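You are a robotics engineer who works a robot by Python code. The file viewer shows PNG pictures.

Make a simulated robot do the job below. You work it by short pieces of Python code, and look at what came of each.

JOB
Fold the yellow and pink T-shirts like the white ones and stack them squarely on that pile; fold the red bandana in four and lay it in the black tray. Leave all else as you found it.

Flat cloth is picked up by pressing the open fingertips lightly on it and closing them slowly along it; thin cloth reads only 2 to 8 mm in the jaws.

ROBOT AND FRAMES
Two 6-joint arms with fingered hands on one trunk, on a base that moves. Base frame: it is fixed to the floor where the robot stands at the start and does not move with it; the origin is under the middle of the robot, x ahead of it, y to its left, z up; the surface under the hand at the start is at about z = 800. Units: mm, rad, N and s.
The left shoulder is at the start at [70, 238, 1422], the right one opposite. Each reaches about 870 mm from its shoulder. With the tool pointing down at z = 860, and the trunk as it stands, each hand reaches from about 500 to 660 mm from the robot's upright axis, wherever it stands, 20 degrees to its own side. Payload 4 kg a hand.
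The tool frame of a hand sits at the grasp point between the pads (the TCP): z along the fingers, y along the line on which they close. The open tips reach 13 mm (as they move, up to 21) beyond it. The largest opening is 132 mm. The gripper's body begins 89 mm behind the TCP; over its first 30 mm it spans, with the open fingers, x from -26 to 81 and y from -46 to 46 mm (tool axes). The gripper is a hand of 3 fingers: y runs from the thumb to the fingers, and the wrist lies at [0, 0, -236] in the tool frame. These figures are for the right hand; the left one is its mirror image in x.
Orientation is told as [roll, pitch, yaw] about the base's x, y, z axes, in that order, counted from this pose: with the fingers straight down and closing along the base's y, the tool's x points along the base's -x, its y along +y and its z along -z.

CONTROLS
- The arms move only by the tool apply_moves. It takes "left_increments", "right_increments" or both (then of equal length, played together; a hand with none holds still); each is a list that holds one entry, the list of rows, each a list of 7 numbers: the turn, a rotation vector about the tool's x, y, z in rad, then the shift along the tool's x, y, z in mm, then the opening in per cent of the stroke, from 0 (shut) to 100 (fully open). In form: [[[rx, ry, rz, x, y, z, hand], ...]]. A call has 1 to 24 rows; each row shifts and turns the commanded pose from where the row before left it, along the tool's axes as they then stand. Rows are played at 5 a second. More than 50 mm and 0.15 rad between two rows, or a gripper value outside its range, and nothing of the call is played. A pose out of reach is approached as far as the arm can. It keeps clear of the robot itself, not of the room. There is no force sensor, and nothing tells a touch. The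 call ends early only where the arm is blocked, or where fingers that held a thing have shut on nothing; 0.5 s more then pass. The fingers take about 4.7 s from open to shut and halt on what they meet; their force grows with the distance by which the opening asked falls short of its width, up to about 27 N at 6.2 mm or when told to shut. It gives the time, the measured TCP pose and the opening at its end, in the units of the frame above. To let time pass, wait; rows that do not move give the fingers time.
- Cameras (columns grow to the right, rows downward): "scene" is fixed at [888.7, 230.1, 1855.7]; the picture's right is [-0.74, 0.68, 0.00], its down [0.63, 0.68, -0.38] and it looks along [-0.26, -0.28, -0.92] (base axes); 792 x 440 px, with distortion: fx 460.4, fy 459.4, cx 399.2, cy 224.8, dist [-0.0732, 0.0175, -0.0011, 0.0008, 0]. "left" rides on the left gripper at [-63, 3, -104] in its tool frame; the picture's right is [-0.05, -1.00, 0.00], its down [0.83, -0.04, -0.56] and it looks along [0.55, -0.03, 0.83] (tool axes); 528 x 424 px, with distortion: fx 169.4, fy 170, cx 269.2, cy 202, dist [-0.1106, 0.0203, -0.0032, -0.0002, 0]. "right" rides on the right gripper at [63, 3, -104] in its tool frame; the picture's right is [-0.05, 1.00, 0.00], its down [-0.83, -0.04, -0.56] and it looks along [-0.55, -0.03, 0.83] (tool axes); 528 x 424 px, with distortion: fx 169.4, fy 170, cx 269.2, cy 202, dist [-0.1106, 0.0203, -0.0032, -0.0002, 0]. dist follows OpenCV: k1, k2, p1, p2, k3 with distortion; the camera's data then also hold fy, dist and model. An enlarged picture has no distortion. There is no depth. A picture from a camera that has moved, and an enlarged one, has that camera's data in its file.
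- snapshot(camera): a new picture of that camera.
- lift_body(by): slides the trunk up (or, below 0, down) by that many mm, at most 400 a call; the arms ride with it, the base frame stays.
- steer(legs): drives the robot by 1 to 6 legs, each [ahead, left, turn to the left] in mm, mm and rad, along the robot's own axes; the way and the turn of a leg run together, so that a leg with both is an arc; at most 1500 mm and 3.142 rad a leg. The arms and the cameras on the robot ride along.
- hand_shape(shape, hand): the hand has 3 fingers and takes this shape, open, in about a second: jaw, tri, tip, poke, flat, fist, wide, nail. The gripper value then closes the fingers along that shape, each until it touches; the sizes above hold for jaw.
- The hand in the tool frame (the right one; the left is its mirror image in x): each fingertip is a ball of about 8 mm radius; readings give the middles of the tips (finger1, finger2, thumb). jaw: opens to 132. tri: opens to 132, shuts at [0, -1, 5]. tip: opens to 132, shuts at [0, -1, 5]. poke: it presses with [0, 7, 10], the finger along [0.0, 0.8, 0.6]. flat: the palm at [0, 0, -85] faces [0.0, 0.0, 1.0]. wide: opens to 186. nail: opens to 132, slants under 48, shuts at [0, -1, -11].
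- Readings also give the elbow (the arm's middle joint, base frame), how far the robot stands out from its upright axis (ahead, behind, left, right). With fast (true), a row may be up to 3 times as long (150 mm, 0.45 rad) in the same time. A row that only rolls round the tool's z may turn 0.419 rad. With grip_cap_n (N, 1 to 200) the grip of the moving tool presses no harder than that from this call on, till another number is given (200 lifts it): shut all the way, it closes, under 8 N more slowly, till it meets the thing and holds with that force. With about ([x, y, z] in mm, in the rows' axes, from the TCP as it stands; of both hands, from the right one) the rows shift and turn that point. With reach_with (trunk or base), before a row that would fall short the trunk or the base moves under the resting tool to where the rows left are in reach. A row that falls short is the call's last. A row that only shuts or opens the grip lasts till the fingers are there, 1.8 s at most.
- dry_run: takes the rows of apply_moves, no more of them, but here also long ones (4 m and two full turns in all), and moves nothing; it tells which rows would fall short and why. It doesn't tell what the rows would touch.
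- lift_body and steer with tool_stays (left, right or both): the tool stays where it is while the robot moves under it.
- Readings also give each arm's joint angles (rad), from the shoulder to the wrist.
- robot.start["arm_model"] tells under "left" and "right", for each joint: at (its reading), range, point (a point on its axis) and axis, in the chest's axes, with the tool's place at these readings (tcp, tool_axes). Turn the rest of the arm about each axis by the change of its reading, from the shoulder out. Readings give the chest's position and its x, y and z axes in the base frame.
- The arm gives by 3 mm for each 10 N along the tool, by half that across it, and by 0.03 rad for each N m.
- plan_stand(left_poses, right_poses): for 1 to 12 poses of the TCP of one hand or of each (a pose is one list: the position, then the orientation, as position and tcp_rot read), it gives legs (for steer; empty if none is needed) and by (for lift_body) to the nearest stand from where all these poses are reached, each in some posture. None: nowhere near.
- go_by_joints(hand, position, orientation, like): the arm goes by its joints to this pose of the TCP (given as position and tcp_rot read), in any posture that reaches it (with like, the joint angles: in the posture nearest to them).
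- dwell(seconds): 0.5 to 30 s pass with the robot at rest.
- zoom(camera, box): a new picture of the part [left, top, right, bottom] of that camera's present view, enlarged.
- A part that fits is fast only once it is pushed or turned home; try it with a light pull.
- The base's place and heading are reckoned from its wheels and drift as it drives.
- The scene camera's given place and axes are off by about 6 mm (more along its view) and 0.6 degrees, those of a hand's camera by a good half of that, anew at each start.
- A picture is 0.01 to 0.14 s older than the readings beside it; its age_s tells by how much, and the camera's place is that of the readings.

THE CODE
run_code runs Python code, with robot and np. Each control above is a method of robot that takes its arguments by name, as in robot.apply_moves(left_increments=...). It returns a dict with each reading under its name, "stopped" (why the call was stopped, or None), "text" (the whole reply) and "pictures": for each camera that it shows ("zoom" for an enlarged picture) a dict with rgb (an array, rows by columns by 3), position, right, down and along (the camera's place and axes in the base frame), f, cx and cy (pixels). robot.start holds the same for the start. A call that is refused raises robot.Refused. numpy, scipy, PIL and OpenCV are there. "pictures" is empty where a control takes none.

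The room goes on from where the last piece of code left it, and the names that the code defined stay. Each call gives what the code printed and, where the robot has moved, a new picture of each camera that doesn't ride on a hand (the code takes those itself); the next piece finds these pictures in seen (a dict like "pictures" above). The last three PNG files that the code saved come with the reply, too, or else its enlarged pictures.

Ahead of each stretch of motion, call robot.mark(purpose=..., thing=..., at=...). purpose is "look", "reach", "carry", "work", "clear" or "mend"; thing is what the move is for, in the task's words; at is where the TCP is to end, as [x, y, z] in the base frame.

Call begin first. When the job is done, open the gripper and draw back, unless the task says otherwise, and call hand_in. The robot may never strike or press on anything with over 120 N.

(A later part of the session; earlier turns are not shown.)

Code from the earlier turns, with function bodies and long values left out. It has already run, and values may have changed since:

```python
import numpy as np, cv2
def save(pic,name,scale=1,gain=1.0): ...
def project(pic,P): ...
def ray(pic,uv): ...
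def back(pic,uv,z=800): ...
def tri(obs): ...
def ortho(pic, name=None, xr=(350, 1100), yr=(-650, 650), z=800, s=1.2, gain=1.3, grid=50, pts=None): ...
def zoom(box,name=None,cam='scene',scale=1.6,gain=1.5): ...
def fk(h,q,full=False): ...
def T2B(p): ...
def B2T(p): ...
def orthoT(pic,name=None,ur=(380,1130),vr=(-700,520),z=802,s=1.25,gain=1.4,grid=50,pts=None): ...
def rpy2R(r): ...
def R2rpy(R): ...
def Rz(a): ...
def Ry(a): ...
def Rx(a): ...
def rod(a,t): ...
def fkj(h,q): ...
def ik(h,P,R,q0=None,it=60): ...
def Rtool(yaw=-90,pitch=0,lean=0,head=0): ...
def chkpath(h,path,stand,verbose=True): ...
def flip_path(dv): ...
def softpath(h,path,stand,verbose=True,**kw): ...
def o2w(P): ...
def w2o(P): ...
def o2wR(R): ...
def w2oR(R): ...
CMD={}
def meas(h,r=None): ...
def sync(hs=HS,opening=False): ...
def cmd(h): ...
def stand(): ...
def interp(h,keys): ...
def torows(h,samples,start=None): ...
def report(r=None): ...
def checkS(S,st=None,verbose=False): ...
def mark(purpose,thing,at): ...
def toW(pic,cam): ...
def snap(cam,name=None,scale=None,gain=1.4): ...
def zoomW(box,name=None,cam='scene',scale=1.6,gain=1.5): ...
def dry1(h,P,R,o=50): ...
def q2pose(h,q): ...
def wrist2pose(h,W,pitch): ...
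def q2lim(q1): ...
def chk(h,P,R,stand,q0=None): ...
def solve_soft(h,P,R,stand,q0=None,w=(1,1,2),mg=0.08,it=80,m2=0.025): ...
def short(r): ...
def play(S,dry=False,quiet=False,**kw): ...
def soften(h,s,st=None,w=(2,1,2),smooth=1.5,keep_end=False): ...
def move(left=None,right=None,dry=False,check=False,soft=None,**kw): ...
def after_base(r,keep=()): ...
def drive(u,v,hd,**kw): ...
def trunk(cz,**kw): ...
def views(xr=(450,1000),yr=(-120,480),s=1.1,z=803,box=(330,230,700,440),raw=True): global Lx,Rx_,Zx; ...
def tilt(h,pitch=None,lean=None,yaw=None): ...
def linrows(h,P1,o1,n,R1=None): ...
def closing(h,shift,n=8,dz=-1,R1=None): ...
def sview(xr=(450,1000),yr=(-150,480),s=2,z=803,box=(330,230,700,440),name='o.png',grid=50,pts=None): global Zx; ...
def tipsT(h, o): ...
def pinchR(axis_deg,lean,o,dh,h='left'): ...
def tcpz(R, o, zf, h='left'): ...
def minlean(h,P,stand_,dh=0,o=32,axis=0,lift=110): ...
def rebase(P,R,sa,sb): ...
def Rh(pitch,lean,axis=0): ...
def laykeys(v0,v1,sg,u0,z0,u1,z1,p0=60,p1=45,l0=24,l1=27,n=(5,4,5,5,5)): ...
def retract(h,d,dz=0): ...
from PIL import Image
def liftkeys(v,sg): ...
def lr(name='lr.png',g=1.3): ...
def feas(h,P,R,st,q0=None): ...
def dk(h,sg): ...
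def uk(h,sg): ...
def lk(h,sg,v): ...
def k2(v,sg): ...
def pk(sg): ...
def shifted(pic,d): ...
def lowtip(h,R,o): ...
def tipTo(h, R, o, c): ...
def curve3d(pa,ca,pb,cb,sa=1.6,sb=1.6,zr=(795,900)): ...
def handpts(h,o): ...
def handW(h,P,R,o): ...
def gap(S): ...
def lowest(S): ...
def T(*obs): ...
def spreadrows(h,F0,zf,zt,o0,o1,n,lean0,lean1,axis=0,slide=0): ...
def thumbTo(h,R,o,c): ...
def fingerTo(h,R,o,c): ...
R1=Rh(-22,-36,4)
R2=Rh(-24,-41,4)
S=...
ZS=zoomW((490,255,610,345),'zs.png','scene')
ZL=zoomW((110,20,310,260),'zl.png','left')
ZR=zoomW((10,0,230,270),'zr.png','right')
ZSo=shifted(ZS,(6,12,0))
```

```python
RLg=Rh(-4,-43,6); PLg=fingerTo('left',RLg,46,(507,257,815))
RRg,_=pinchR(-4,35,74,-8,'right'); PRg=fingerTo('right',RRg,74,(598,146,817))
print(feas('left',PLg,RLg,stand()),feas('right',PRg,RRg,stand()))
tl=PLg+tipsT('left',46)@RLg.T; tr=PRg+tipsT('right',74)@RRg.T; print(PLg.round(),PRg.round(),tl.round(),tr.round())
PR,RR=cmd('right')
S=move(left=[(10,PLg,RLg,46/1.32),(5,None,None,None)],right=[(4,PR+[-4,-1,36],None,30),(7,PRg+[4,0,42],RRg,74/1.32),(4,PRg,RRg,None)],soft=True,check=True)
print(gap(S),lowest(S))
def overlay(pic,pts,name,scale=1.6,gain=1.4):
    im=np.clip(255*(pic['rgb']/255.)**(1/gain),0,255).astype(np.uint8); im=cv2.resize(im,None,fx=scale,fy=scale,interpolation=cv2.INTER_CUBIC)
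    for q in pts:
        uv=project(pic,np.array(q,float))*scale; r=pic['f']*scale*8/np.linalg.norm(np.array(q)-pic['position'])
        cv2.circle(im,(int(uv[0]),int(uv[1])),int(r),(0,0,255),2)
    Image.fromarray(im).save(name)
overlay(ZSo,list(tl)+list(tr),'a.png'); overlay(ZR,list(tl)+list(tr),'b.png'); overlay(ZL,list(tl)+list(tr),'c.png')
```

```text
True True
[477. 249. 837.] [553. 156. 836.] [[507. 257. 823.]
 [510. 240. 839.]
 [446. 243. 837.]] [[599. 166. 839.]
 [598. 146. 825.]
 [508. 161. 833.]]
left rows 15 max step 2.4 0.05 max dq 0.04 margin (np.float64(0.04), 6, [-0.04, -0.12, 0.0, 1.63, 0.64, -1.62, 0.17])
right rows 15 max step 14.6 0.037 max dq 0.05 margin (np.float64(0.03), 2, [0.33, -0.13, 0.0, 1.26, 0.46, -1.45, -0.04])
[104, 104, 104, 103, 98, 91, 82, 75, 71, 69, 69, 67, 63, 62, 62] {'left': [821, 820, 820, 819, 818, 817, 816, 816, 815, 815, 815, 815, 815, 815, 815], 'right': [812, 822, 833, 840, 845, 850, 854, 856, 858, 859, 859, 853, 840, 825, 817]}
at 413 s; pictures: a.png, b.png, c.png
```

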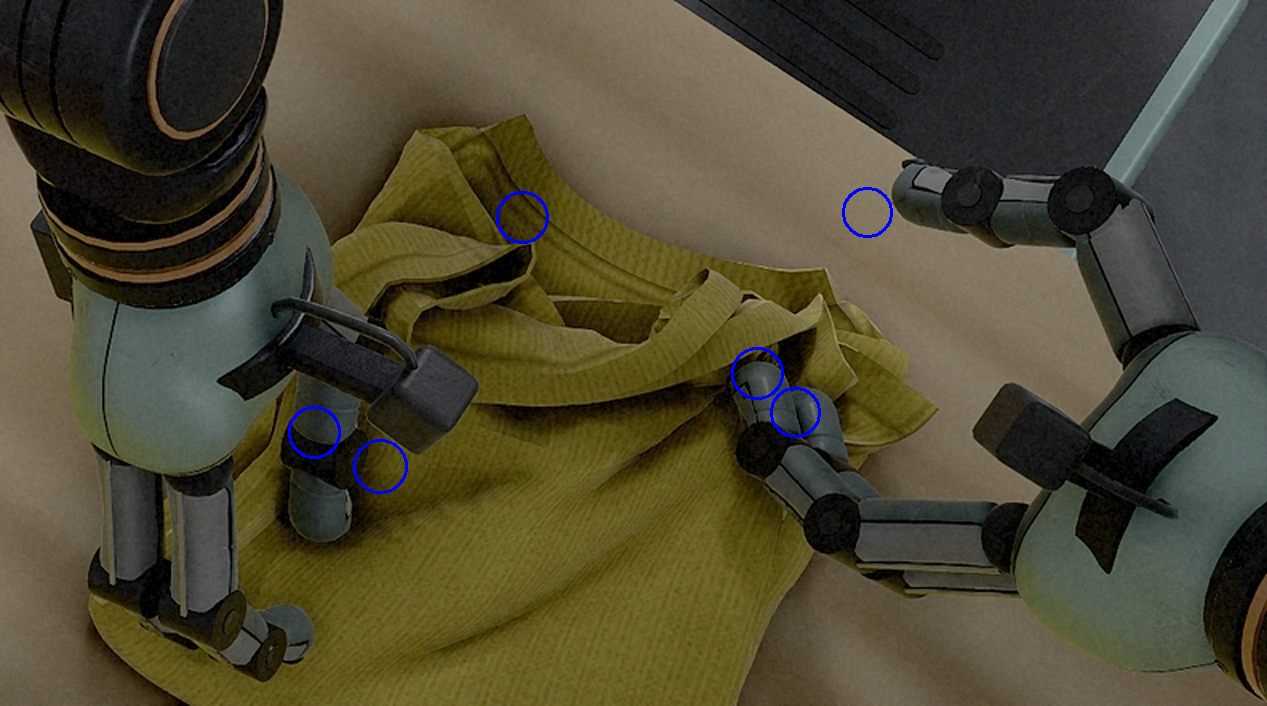

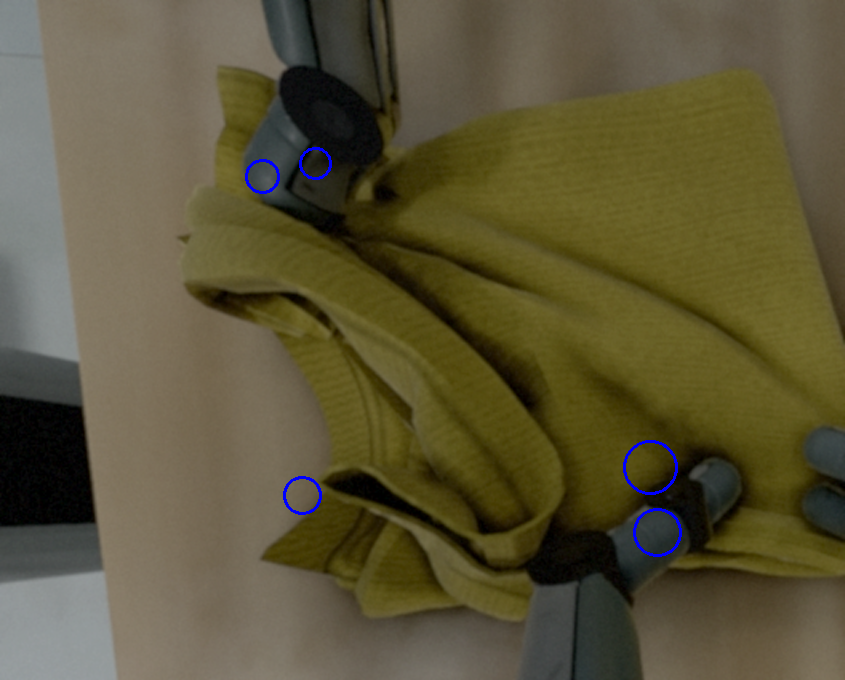

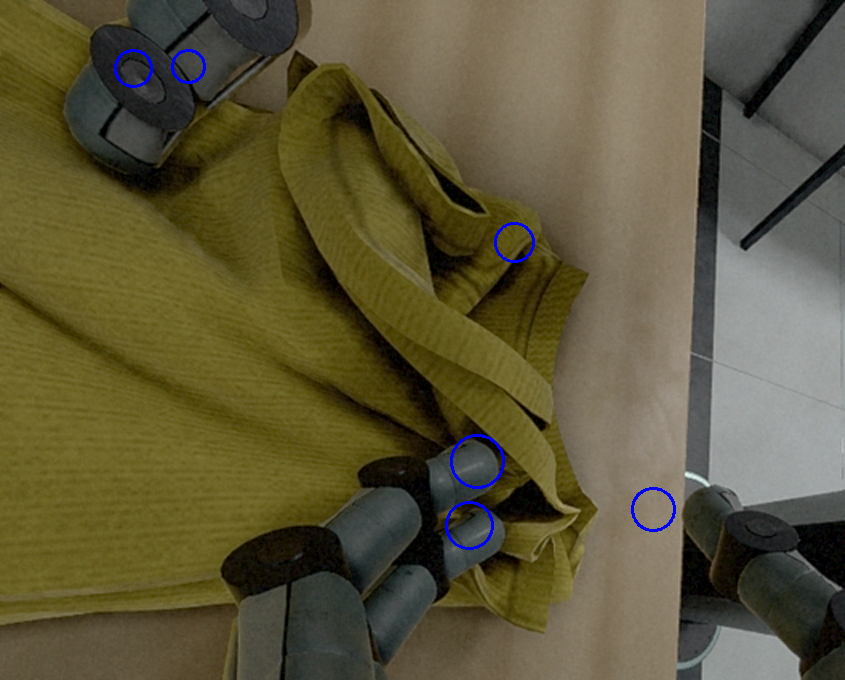

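```python
RLg=Rh(0,-45,6); PLg=fingerTo('left',RLg,46,(508,257,814))
RRg,_=pinchR(5,34,74,-8,'right'); PRg=fingerTo('right',RRg,74,(599,147,817))
tl=PLg+tipsT('left',46)@RLg.T; tr=PRg+tipsT('right',74)@RRg.T; print(tl.round(),tr.round())
mark('mend','yellow T-shirt hem',PRg)
S=move(left=[(10,PLg,RLg,46/1.32),(5,None,None,None)],right=[(4,PR+[-4,-1,36],None,30),(7,PRg+[4,0,42],RRg,74/1.32),(4,PRg,RRg,None)],soft=True,check=True)
print(gap(S),lowest(S)); play(S)
Lx=snap('left');Rx_=snap('right');lr(); Zx=zoomW((470,250,640,380),'z1.png')
```

```text
[[508. 257. 822.]
 [510. 240. 839.]
 [446. 243. 832.]] [[597. 167. 838.]
 [599. 147. 825.]
 [508. 148. 833.]]
left rows 15 max step 2.9 0.06 max dq 0.05 margin (np.float64(0.06), 14, [-0.12, -0.1, 0.0, 1.67, 0.68, -1.49, 0.05])
right rows 15 max step 14.7 0.037 max dq 0.05 margin (np.float64(0.03), 1, [0.34, -0.13, 0.0, 1.21, 0.46, -1.41, -0.06])
[104, 103, 104, 103, 99, 92, 86, 82, 81, 81, 82, 80, 77, 75, 76] {'left': [821, 820, 819, 818, 817, 816, 815, 815, 814, 814, 814, 814, 814, 814, 814], 'right': [812, 822, 833, 840, 845, 850, 854, 857, 858, 859, 859, 853, 840, 825, 817]}
l [477.6 249.2 834.2] err [0.2 0.4 0.1] rot [-0.    0.01 -0.  ] open 46.2 tips [[-12.1, 29.8, 5.0], [12.1, 31.3, 4.7], [-0.3, -31.9, 3.5]]
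r [553.6 150.1 835.9] err [ 0.2 -0.1 -0.1] rot [-0.   -0.    0.01] open 73.4 tips [[11.6, 45.1, 6.2], [-12.3, 45.5, 5.2], [0.0, -46.1, 4.8]]
stand [  83.5  212.    -0.2 1357.1] t 416.1 stopped None
at 416 s; pictures: scene, lr.png, z1.png
```

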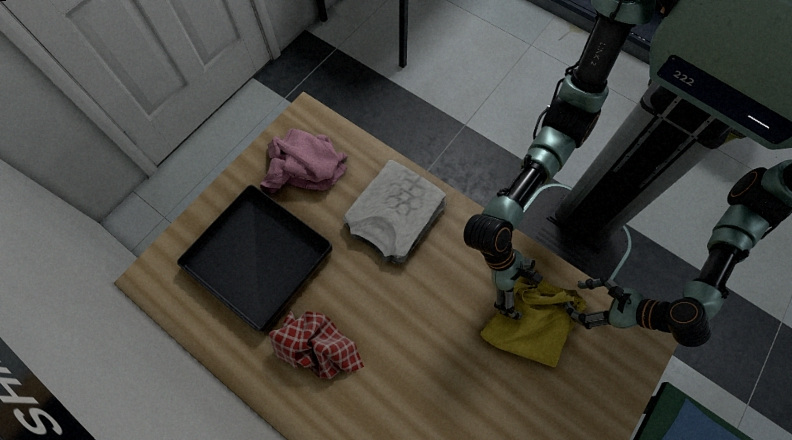

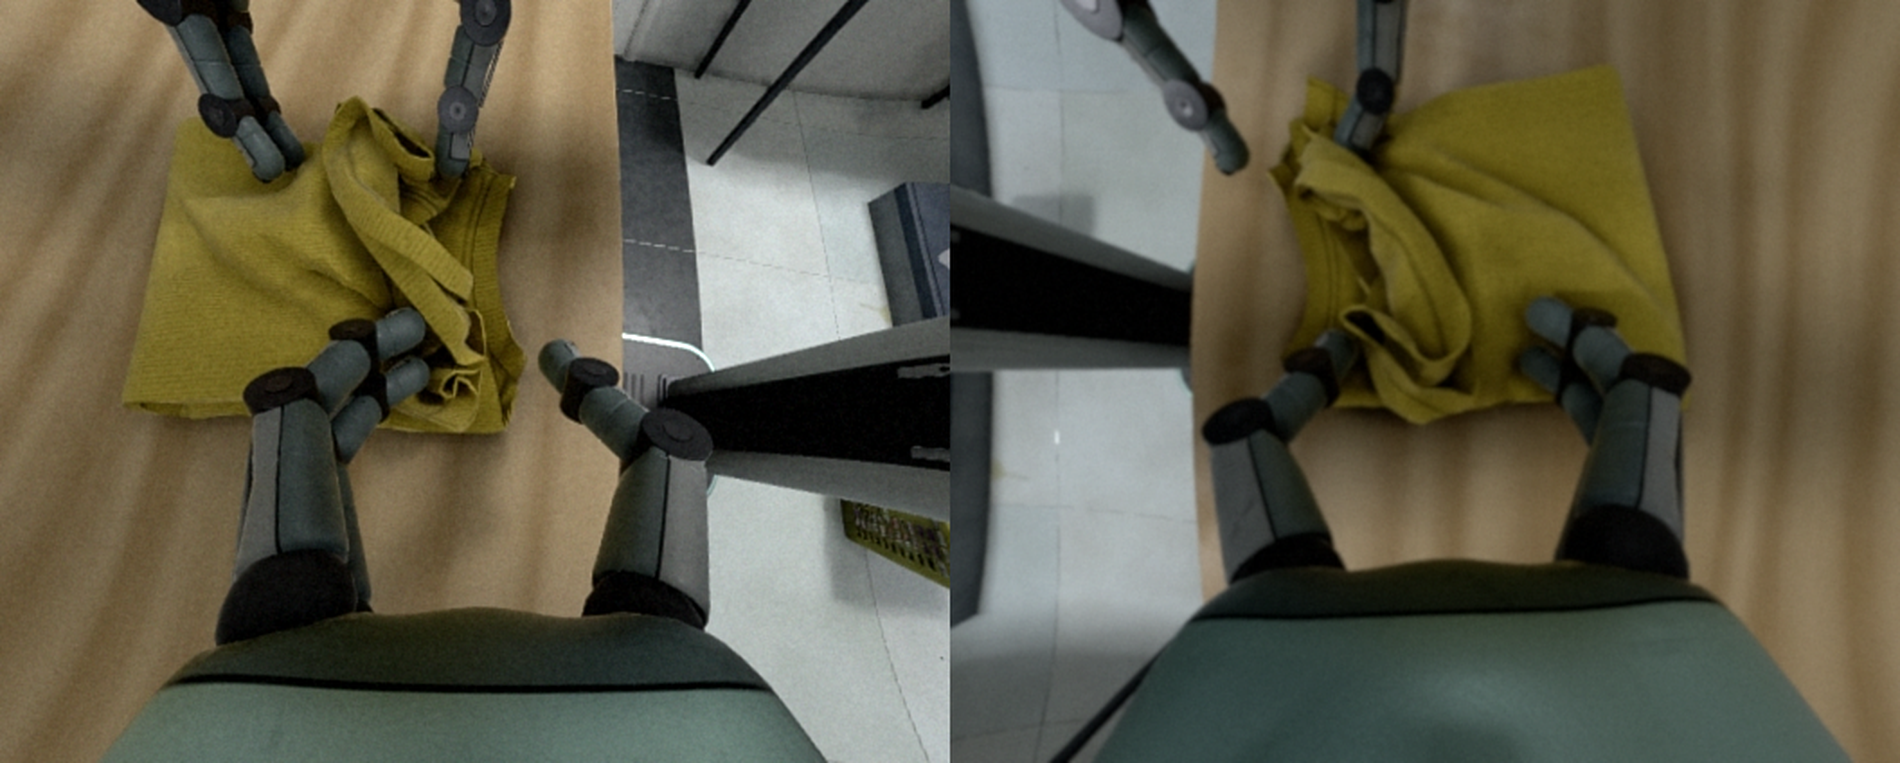

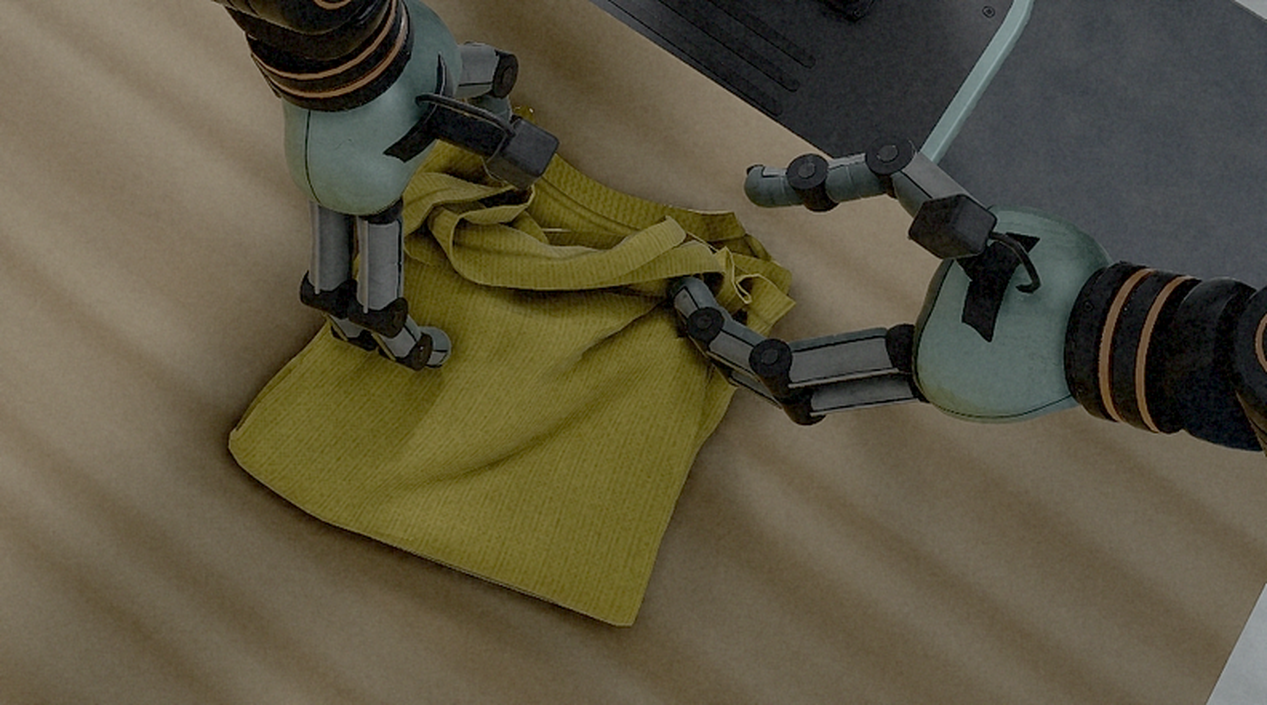

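```python
sl=closing('left',(14,0),10,dz=-1); sr=closing('right',(10,1),14,dz=-2)
play({'left':[(cmd('left')[0],cmd('left')[1],CMD['left'][2])]*4+sl,'right':sr})
Lx=snap('left');Rx_=snap('right');lr(); Zx=zoomW((470,250,640,380),'z1.png')
```

```text
l [492.3 249.1 832.7] err [ 0.9  0.2 -0.4] rot [-0.    0.01 -0.  ] open 0.0 tips [[-12.3, 5.2, 7.2], [12.3, 5.1, 5.6], [0.6, -3.8, 4.5]]
r [563.1 150.2 834. ] err [-0.2 -0.9  0. ] rot [-0. -0.  0.] open 11.6 tips [[12.3, 10.3, 2.6], [-12.3, 9.7, 5.3], [0.4, -8.3, 1.1]]
stand [  83.5  212.    -0.2 1357.1] t 420.7 stopped None
at 421 s; pictures: scene, lr.png, z1.png
```

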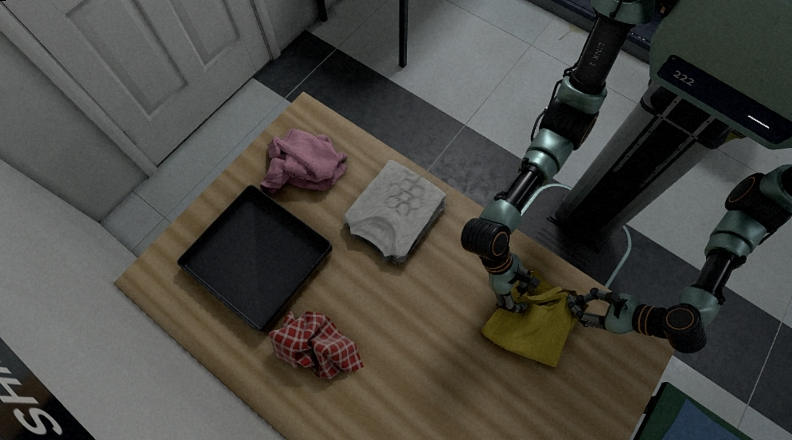

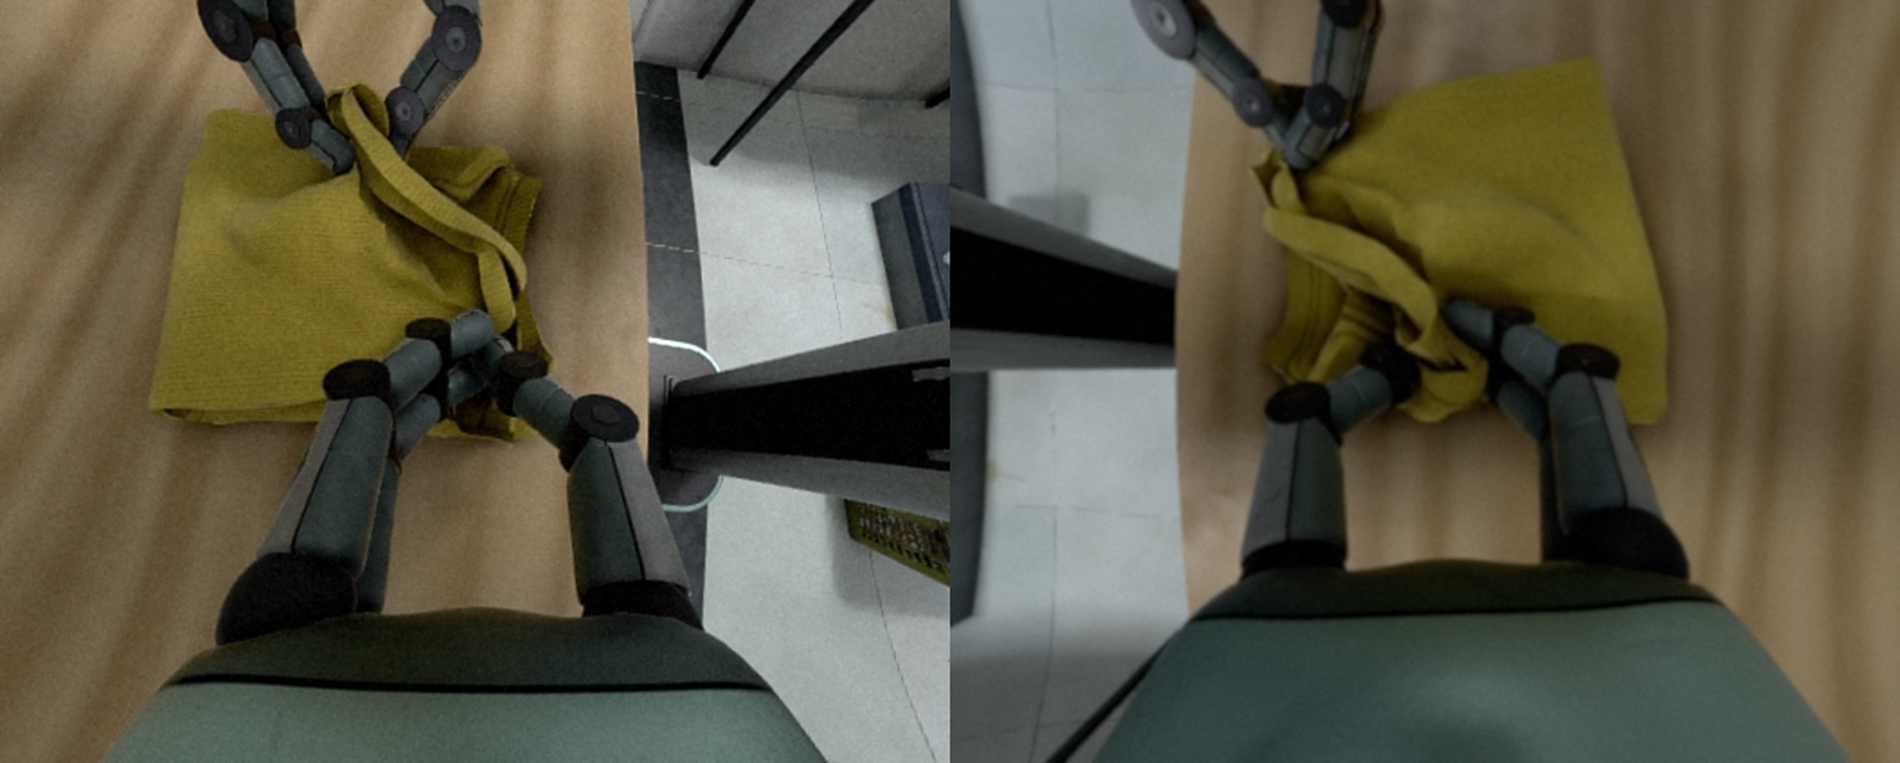

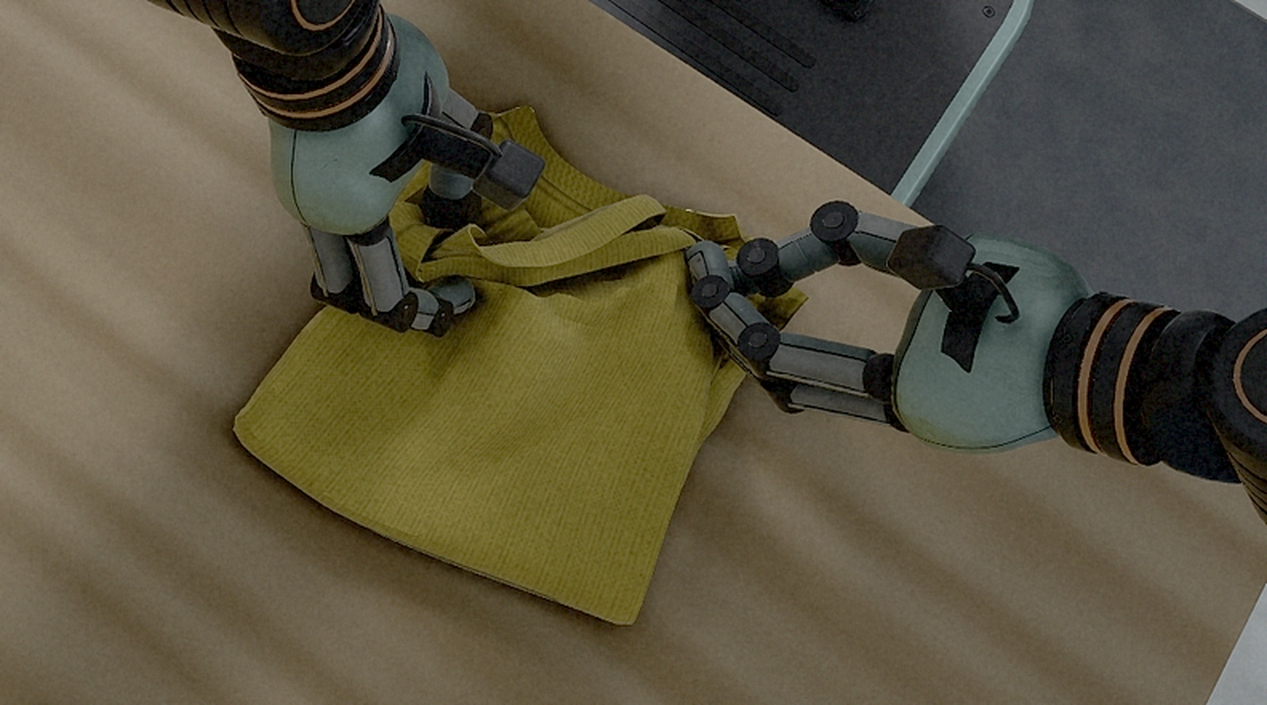

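```python
PL,RL=cmd('left'); PR,RR=cmd('right')
mark('mend','yellow T-shirt hem',(560,140,875))
S=move(left=[(9,PL+[-2,2,8],None,52/1.32)],right=[(9,(560,138,880),Rh(12,37,2),0)],soft=True,check=True)
print(gap(S),lowest(S)); play(S)
Lx=snap('left');Rx_=snap('right');lr(); ZS=zoomW((490,255,610,345),'zs.png','scene'); ZL=zoomW((170,90,340,270),'zl.png','left')
```

```text
left rows 9 max step 1.2 0.0 max dq 0.01 margin (np.float64(0.06), 0, [-0.08, -0.1, 0.0, 1.62, 0.69, -1.48, 0.06])
right rows 9 max step 7.0 0.033 max dq 0.05 margin (np.float64(0.05), 0, [0.23, -0.11, 0.0, 1.36, 0.49, -1.61, -0.05])
[83, 83, 83, 85, 86, 88, 90, 92, 92] {'left': [814, 814, 815, 817, 818, 819, 820, 821, 821], 'right': [818, 823, 829, 836, 843, 850, 856, 861, 863]}
l [489.9 250.6 840. ] err [ 0.4 -0.3 -1.1] rot [-0.    0.01 -0.  ] open 51.6 tips [[-12.4, 33.4, 5.2], [12.1, 34.2, 4.7], [0.5, -35.0, 4.8]]
r [559.6 137.7 879.8] err [-0.4 -0.3 -0.2] rot [-0.    0.01  0.  ] open 11.6 tips [[11.4, 9.9, 3.9], [-12.3, 9.7, 5.3], [0.4, -8.3, 1.1]]
stand [  83.5  212.    -0.2 1357.1] t 423.5 stopped None
at 424 s; pictures: scene, lr.png, zs.png, zl.png
```

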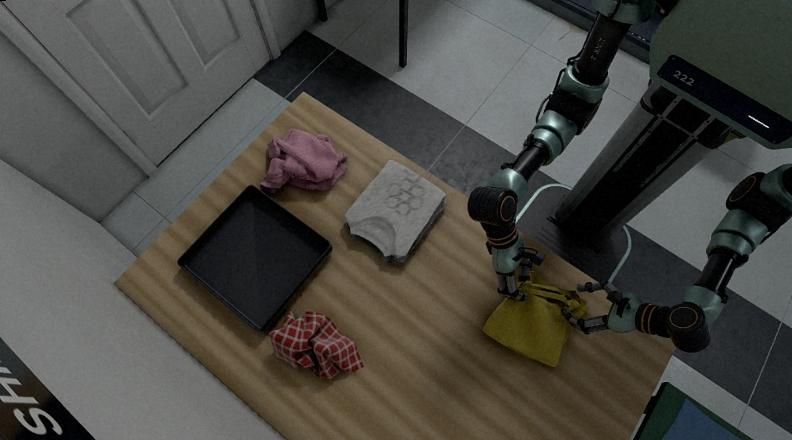

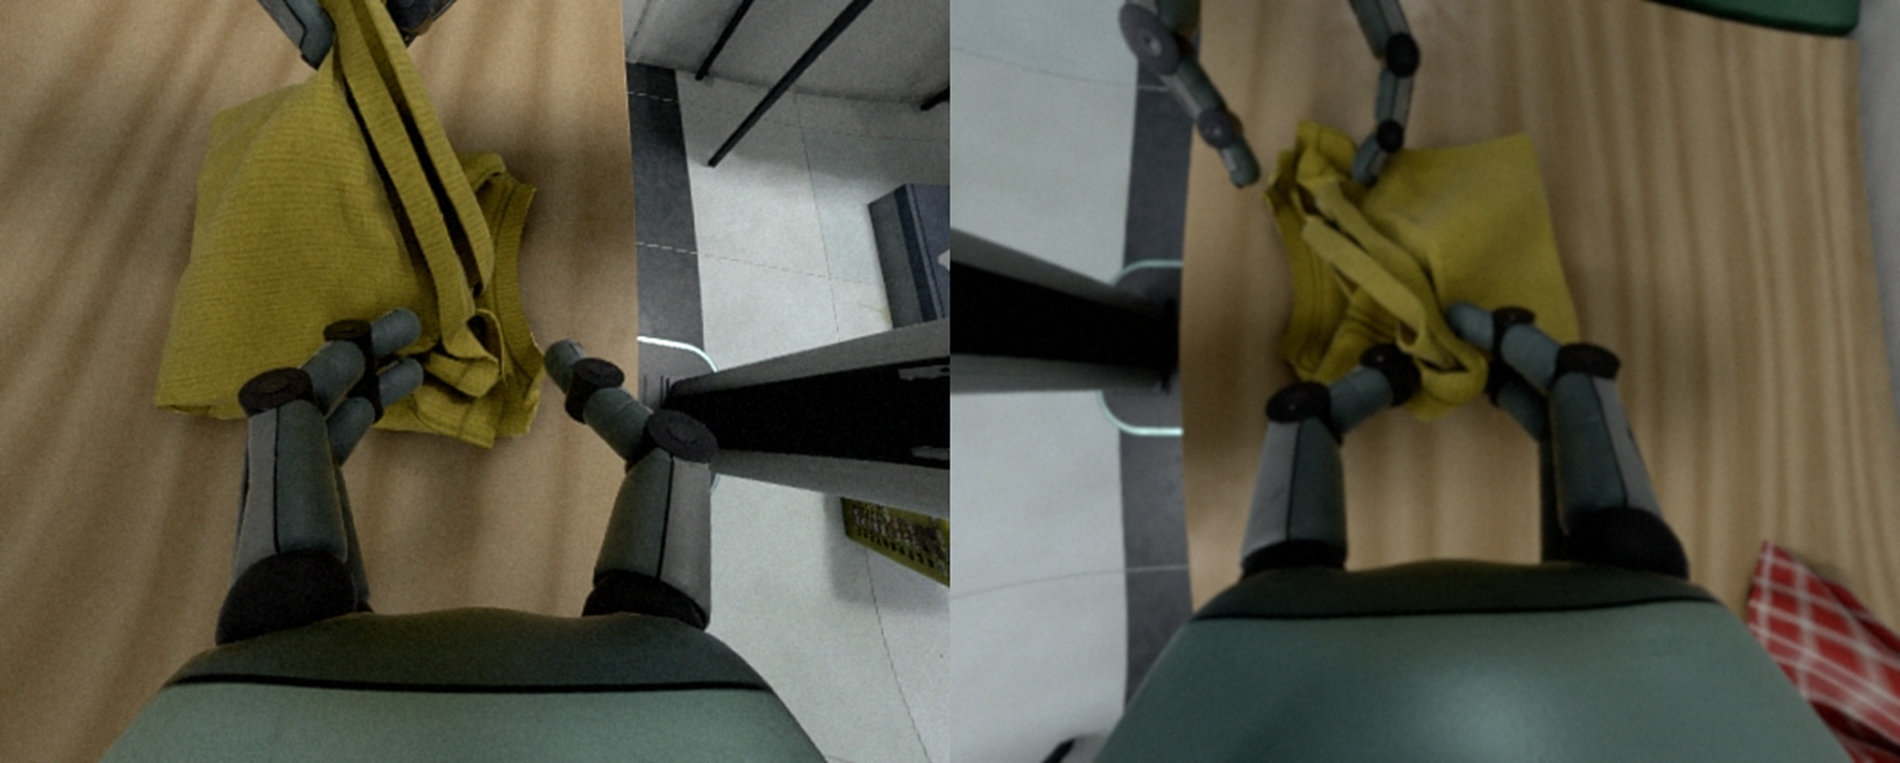

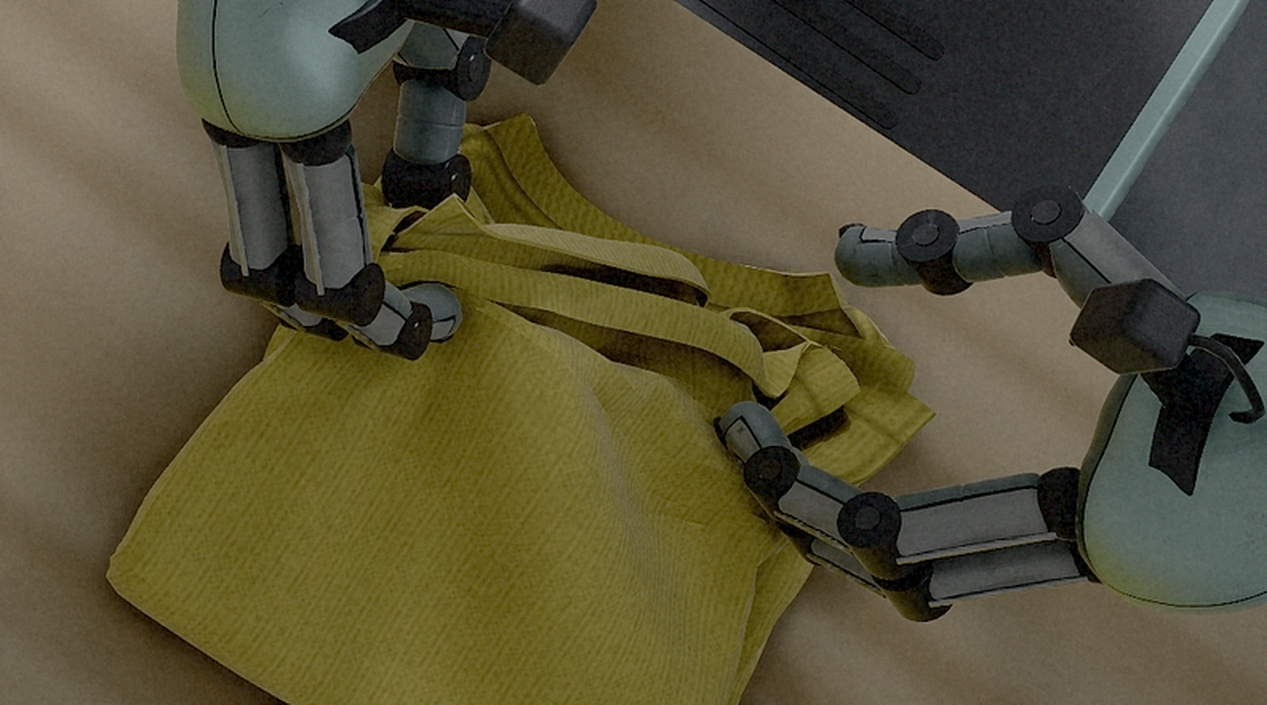

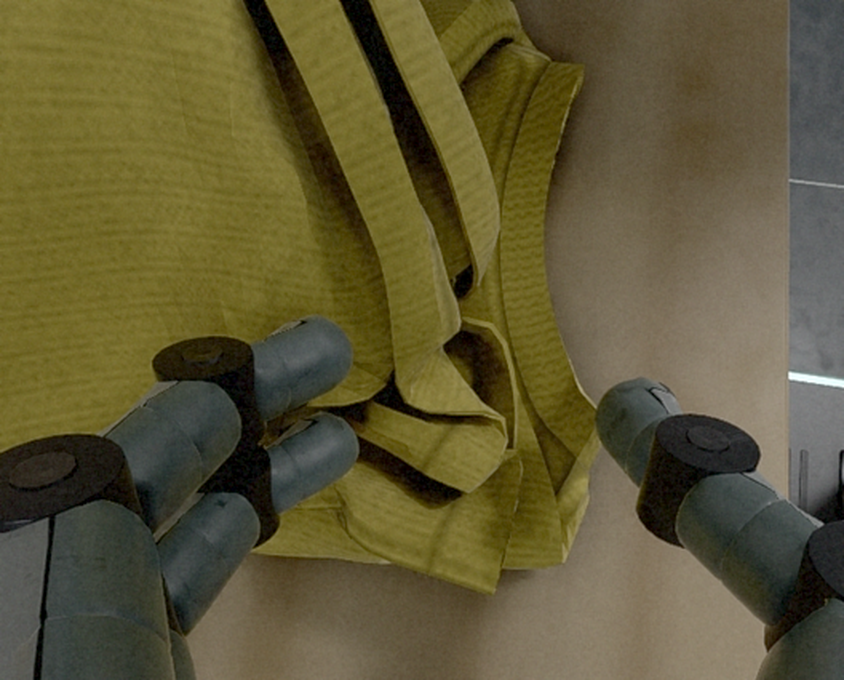

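```python
ZSo=shifted(ZS,(6,12,0))
T((ZSo,(770,392)),(ZL,(405,402)))
T((ZSo,(707,298)),(ZL,(478,282)))
T((ZSo,(728,312)),(ZL,(462,322)))
T((ZSo,(805,343)),(ZL,(503,418)))
T((ZSo,(858,392)),(ZL,(468,492)))
T((ZSo,(934,413)),(ZL,(494,594)))
T((ZSo,(831,274)),(ZL,(600,420)))
curve3d(ZL,[(300,60),(345,150),(380,240),(393,320)],ZSo,[(480,300),(560,312),(650,332),(720,357),(757,385)],zr=(810,890))
curve3d(ZL,[(440,50),(475,130),(498,215)],ZSo,[(490,225),(560,230),(640,243),(690,262),(708,295)],zr=(810,890))
```

```text
[507. 249. 824.] [[0.9, 1.7], [1.6, -1.6]]
[494. 219. 827.] [[0.2, 1.2], [1.3, -0.8]]
[495. 227. 826.] [[0.9, 5.1], [5.4, -3.7]]
[485. 249. 820.] [[-0.0, -1.3], [-1.3, 1.0]]
[491. 268. 825.] [[-0.4, -1.3], [-1.3, 1.4]]
[482. 289. 823.] [[-1.0, -1.6], [-1.2, 2.3]]
[462. 246. 820.] [[0.2, -0.1], [-0.1, 0.0]]
[530. 201. 866.] 0.2
[523. 209. 854.] 0.1
[516. 220. 842.] 0.1
[511. 235. 836.] 0.2
[506. 196. 868.] 0.2
[499. 198. 851.] 0.1
[492. 208. 838.] 0.1
at 424 s; pictures: none, as the robot has not moved
```

```python
PL,RL=cmd('left')
S=move(left=[(7,PL+[14,12,16],Rh(6,-44,4),52/1.32)],right=[(7,(590,135,925),Rh(22,36,0),0)],soft=True,check=True)
print(gap(S),lowest(S)); play(S)
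Lx=snap('left');Rx_=snap('right');lr(); ZS=zoomW((490,255,610,345),'zs.png','scene'); ZL=zoomW((170,90,340,270),'zl.png','left')
```

```text
left rows 7 max step 4.6 0.021 max dq 0.01 margin (np.float64(0.07), 1, [-0.08, -0.09, 0.0, 1.67, 0.69, -1.5, 0.06])
right rows 7 max step 10.2 0.034 max dq 0.02 margin (np.float64(0.08), 6, [0.08, -0.08, 0.0, 1.78, 0.55, -1.5, -0.07])
[95, 98, 102, 107, 112, 115, 118] {'left': [823, 826, 829, 833, 836, 839, 841], 'right': [868, 875, 883, 892, 900, 906, 909]}
l [504.2 262.5 856.5] err [ 0.7 -0.4 -0.6] rot [-0.  0.  0.] open 51.8 tips [[-12.4, 34.6, 5.0], [12.1, 34.2, 4.7], [0.5, -35.0, 4.8]]
r [590.4 135.1 924.9] err [ 0.4  0.1 -0.1] rot [-0.  0.  0.] open 10.8 tips [[11.4, 9.9, 3.9], [-12.3, 9.7, 5.3], [0.4, -8.3, 1.1]]
stand [  83.5  212.    -0.2 1357.1] t 425.6 stopped None
at 426 s; pictures: scene, lr.png, zs.png, zl.png
```

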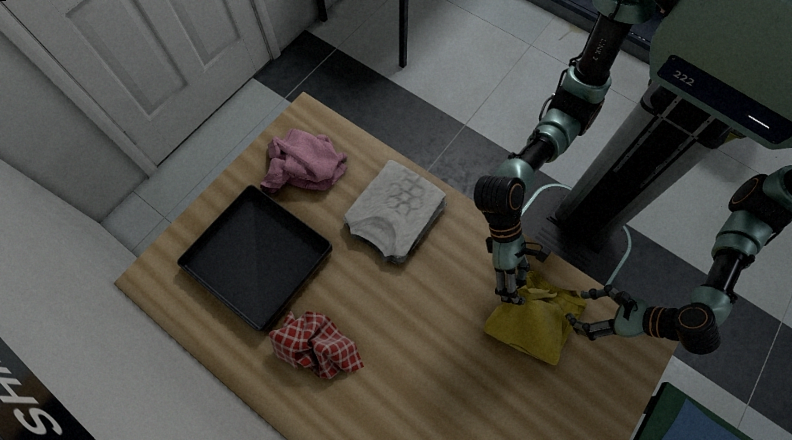

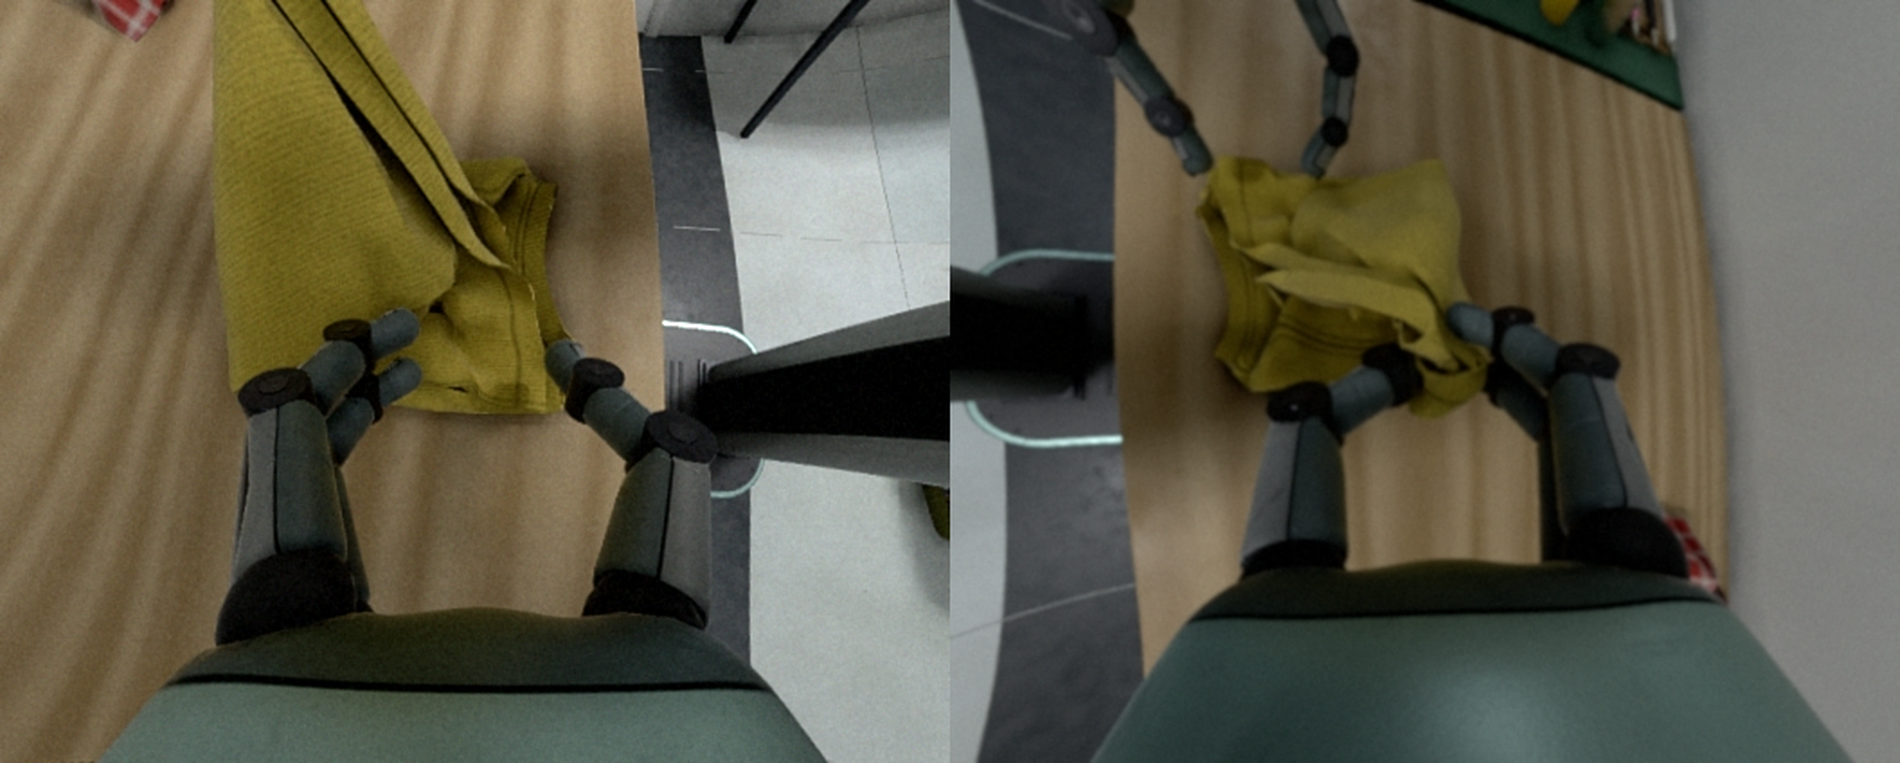

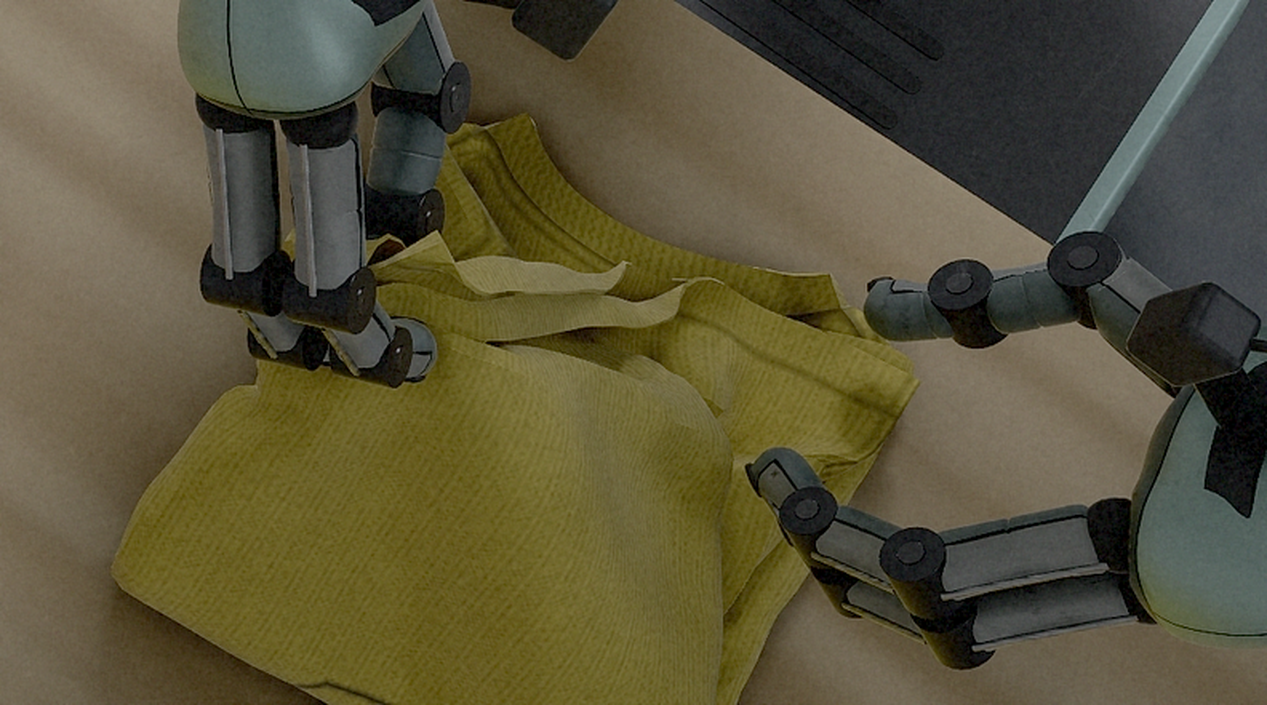

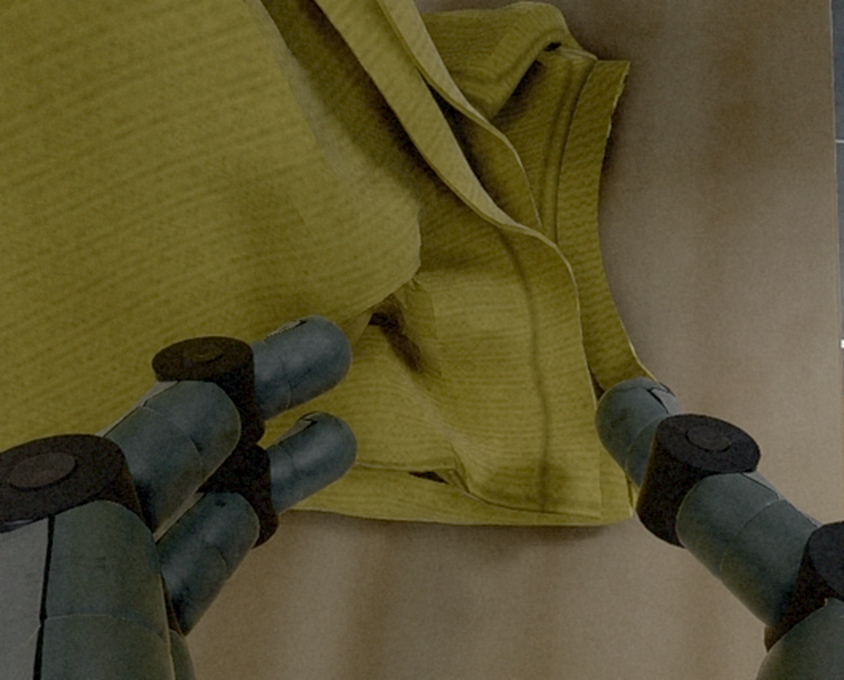

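```python
ZSo=shifted(ZS,(6,12,0)); ZR=zoomW((130,70,300,240),'zr.png','right')
print('front'); curve3d(ZL,[(365,0),(400,40),(430,100),(460,160),(495,208),(540,233),(570,270),(582,340),(595,440)],ZSo,[(400,283),(470,298),(520,293),(600,295),(640,302),(683,283),(720,280),(780,318),(850,348),(918,382)],zr=(805,900))
print('back'); curve3d(ZL,[(415,5),(445,65),(480,115),(510,145),(530,190)],ZSo,[(455,265),(490,256),(540,262),(590,272),(625,262)],zr=(805,900))
T((ZSo,(918,382)),(ZL,(600,515)))
T((ZSo,(683,283)),(ZL,(548,240)))
T((ZSo,(627,262)),(ZL,(510,145)))
```

```text
front
[531. 197. 884.] 2.3
[527. 194. 872.] 0.1
[514. 223. 893.] 0.2
[510. 227. 883.] 0.3
[504. 227. 870.] 0.3
[496. 210. 828.] 0.3
[487. 217. 824.] 0.1
[482. 234. 818.] 0.1
[476. 260. 813.] 0.1
back
[535. 152. 839.] 0.8
[529. 154. 821.] 2.7
[514. 185. 840.] 1.3
[506. 190. 836.] 0.1
[501. 190. 816.] 0.1
[475. 281. 821.] [[-0.7, -2.5], [-2.1, 2.1]]
[494. 211. 827.] [[0.2, -0.1], [-0.0, 0.0]]
[505. 193. 841.] [[0.1, 1.7], [1.8, -1.2]]
at 426 s; pictures: zr.png
```

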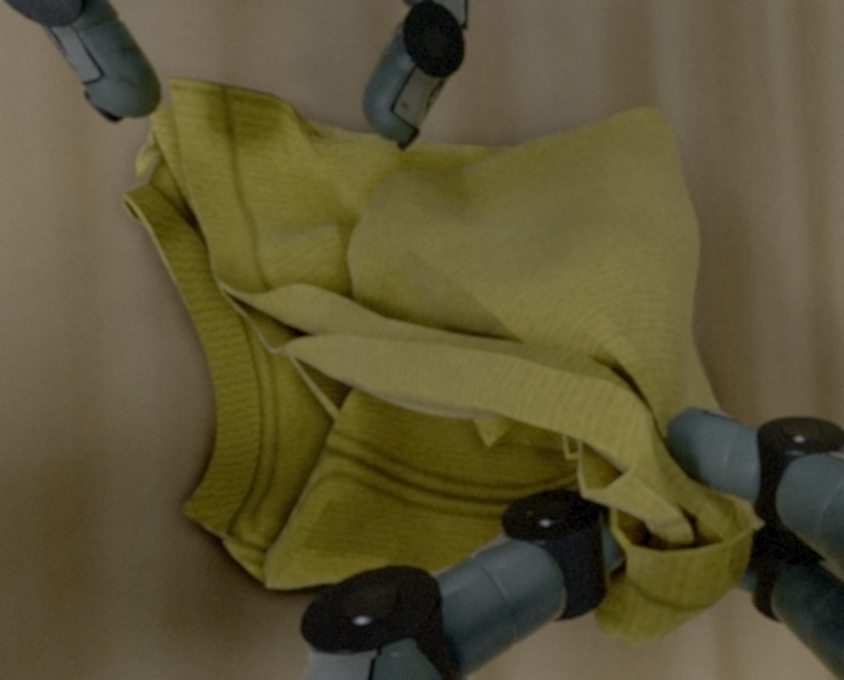

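```python
RLg,p=pinchR(0,-38,40,1.5); PLg=thumbTo('left',RLg,40,(462,262,811))
tl=PLg+tipsT('left',40)@RLg.T; print(p,PLg.round(),tl.round(),feas('left',PLg,RLg,stand()))
overlay(ZSo,tl,'a.png'); overlay(ZL,tl,'c.png'); overlay(ZR,tl,'b.png')
```

```text
10.058941955143233 [490. 264. 827.] [[520. 271. 820.]
 [517. 252. 835.]
 [462. 262. 819.]] True
at 426 s; pictures: a.png, c.png, b.png
```

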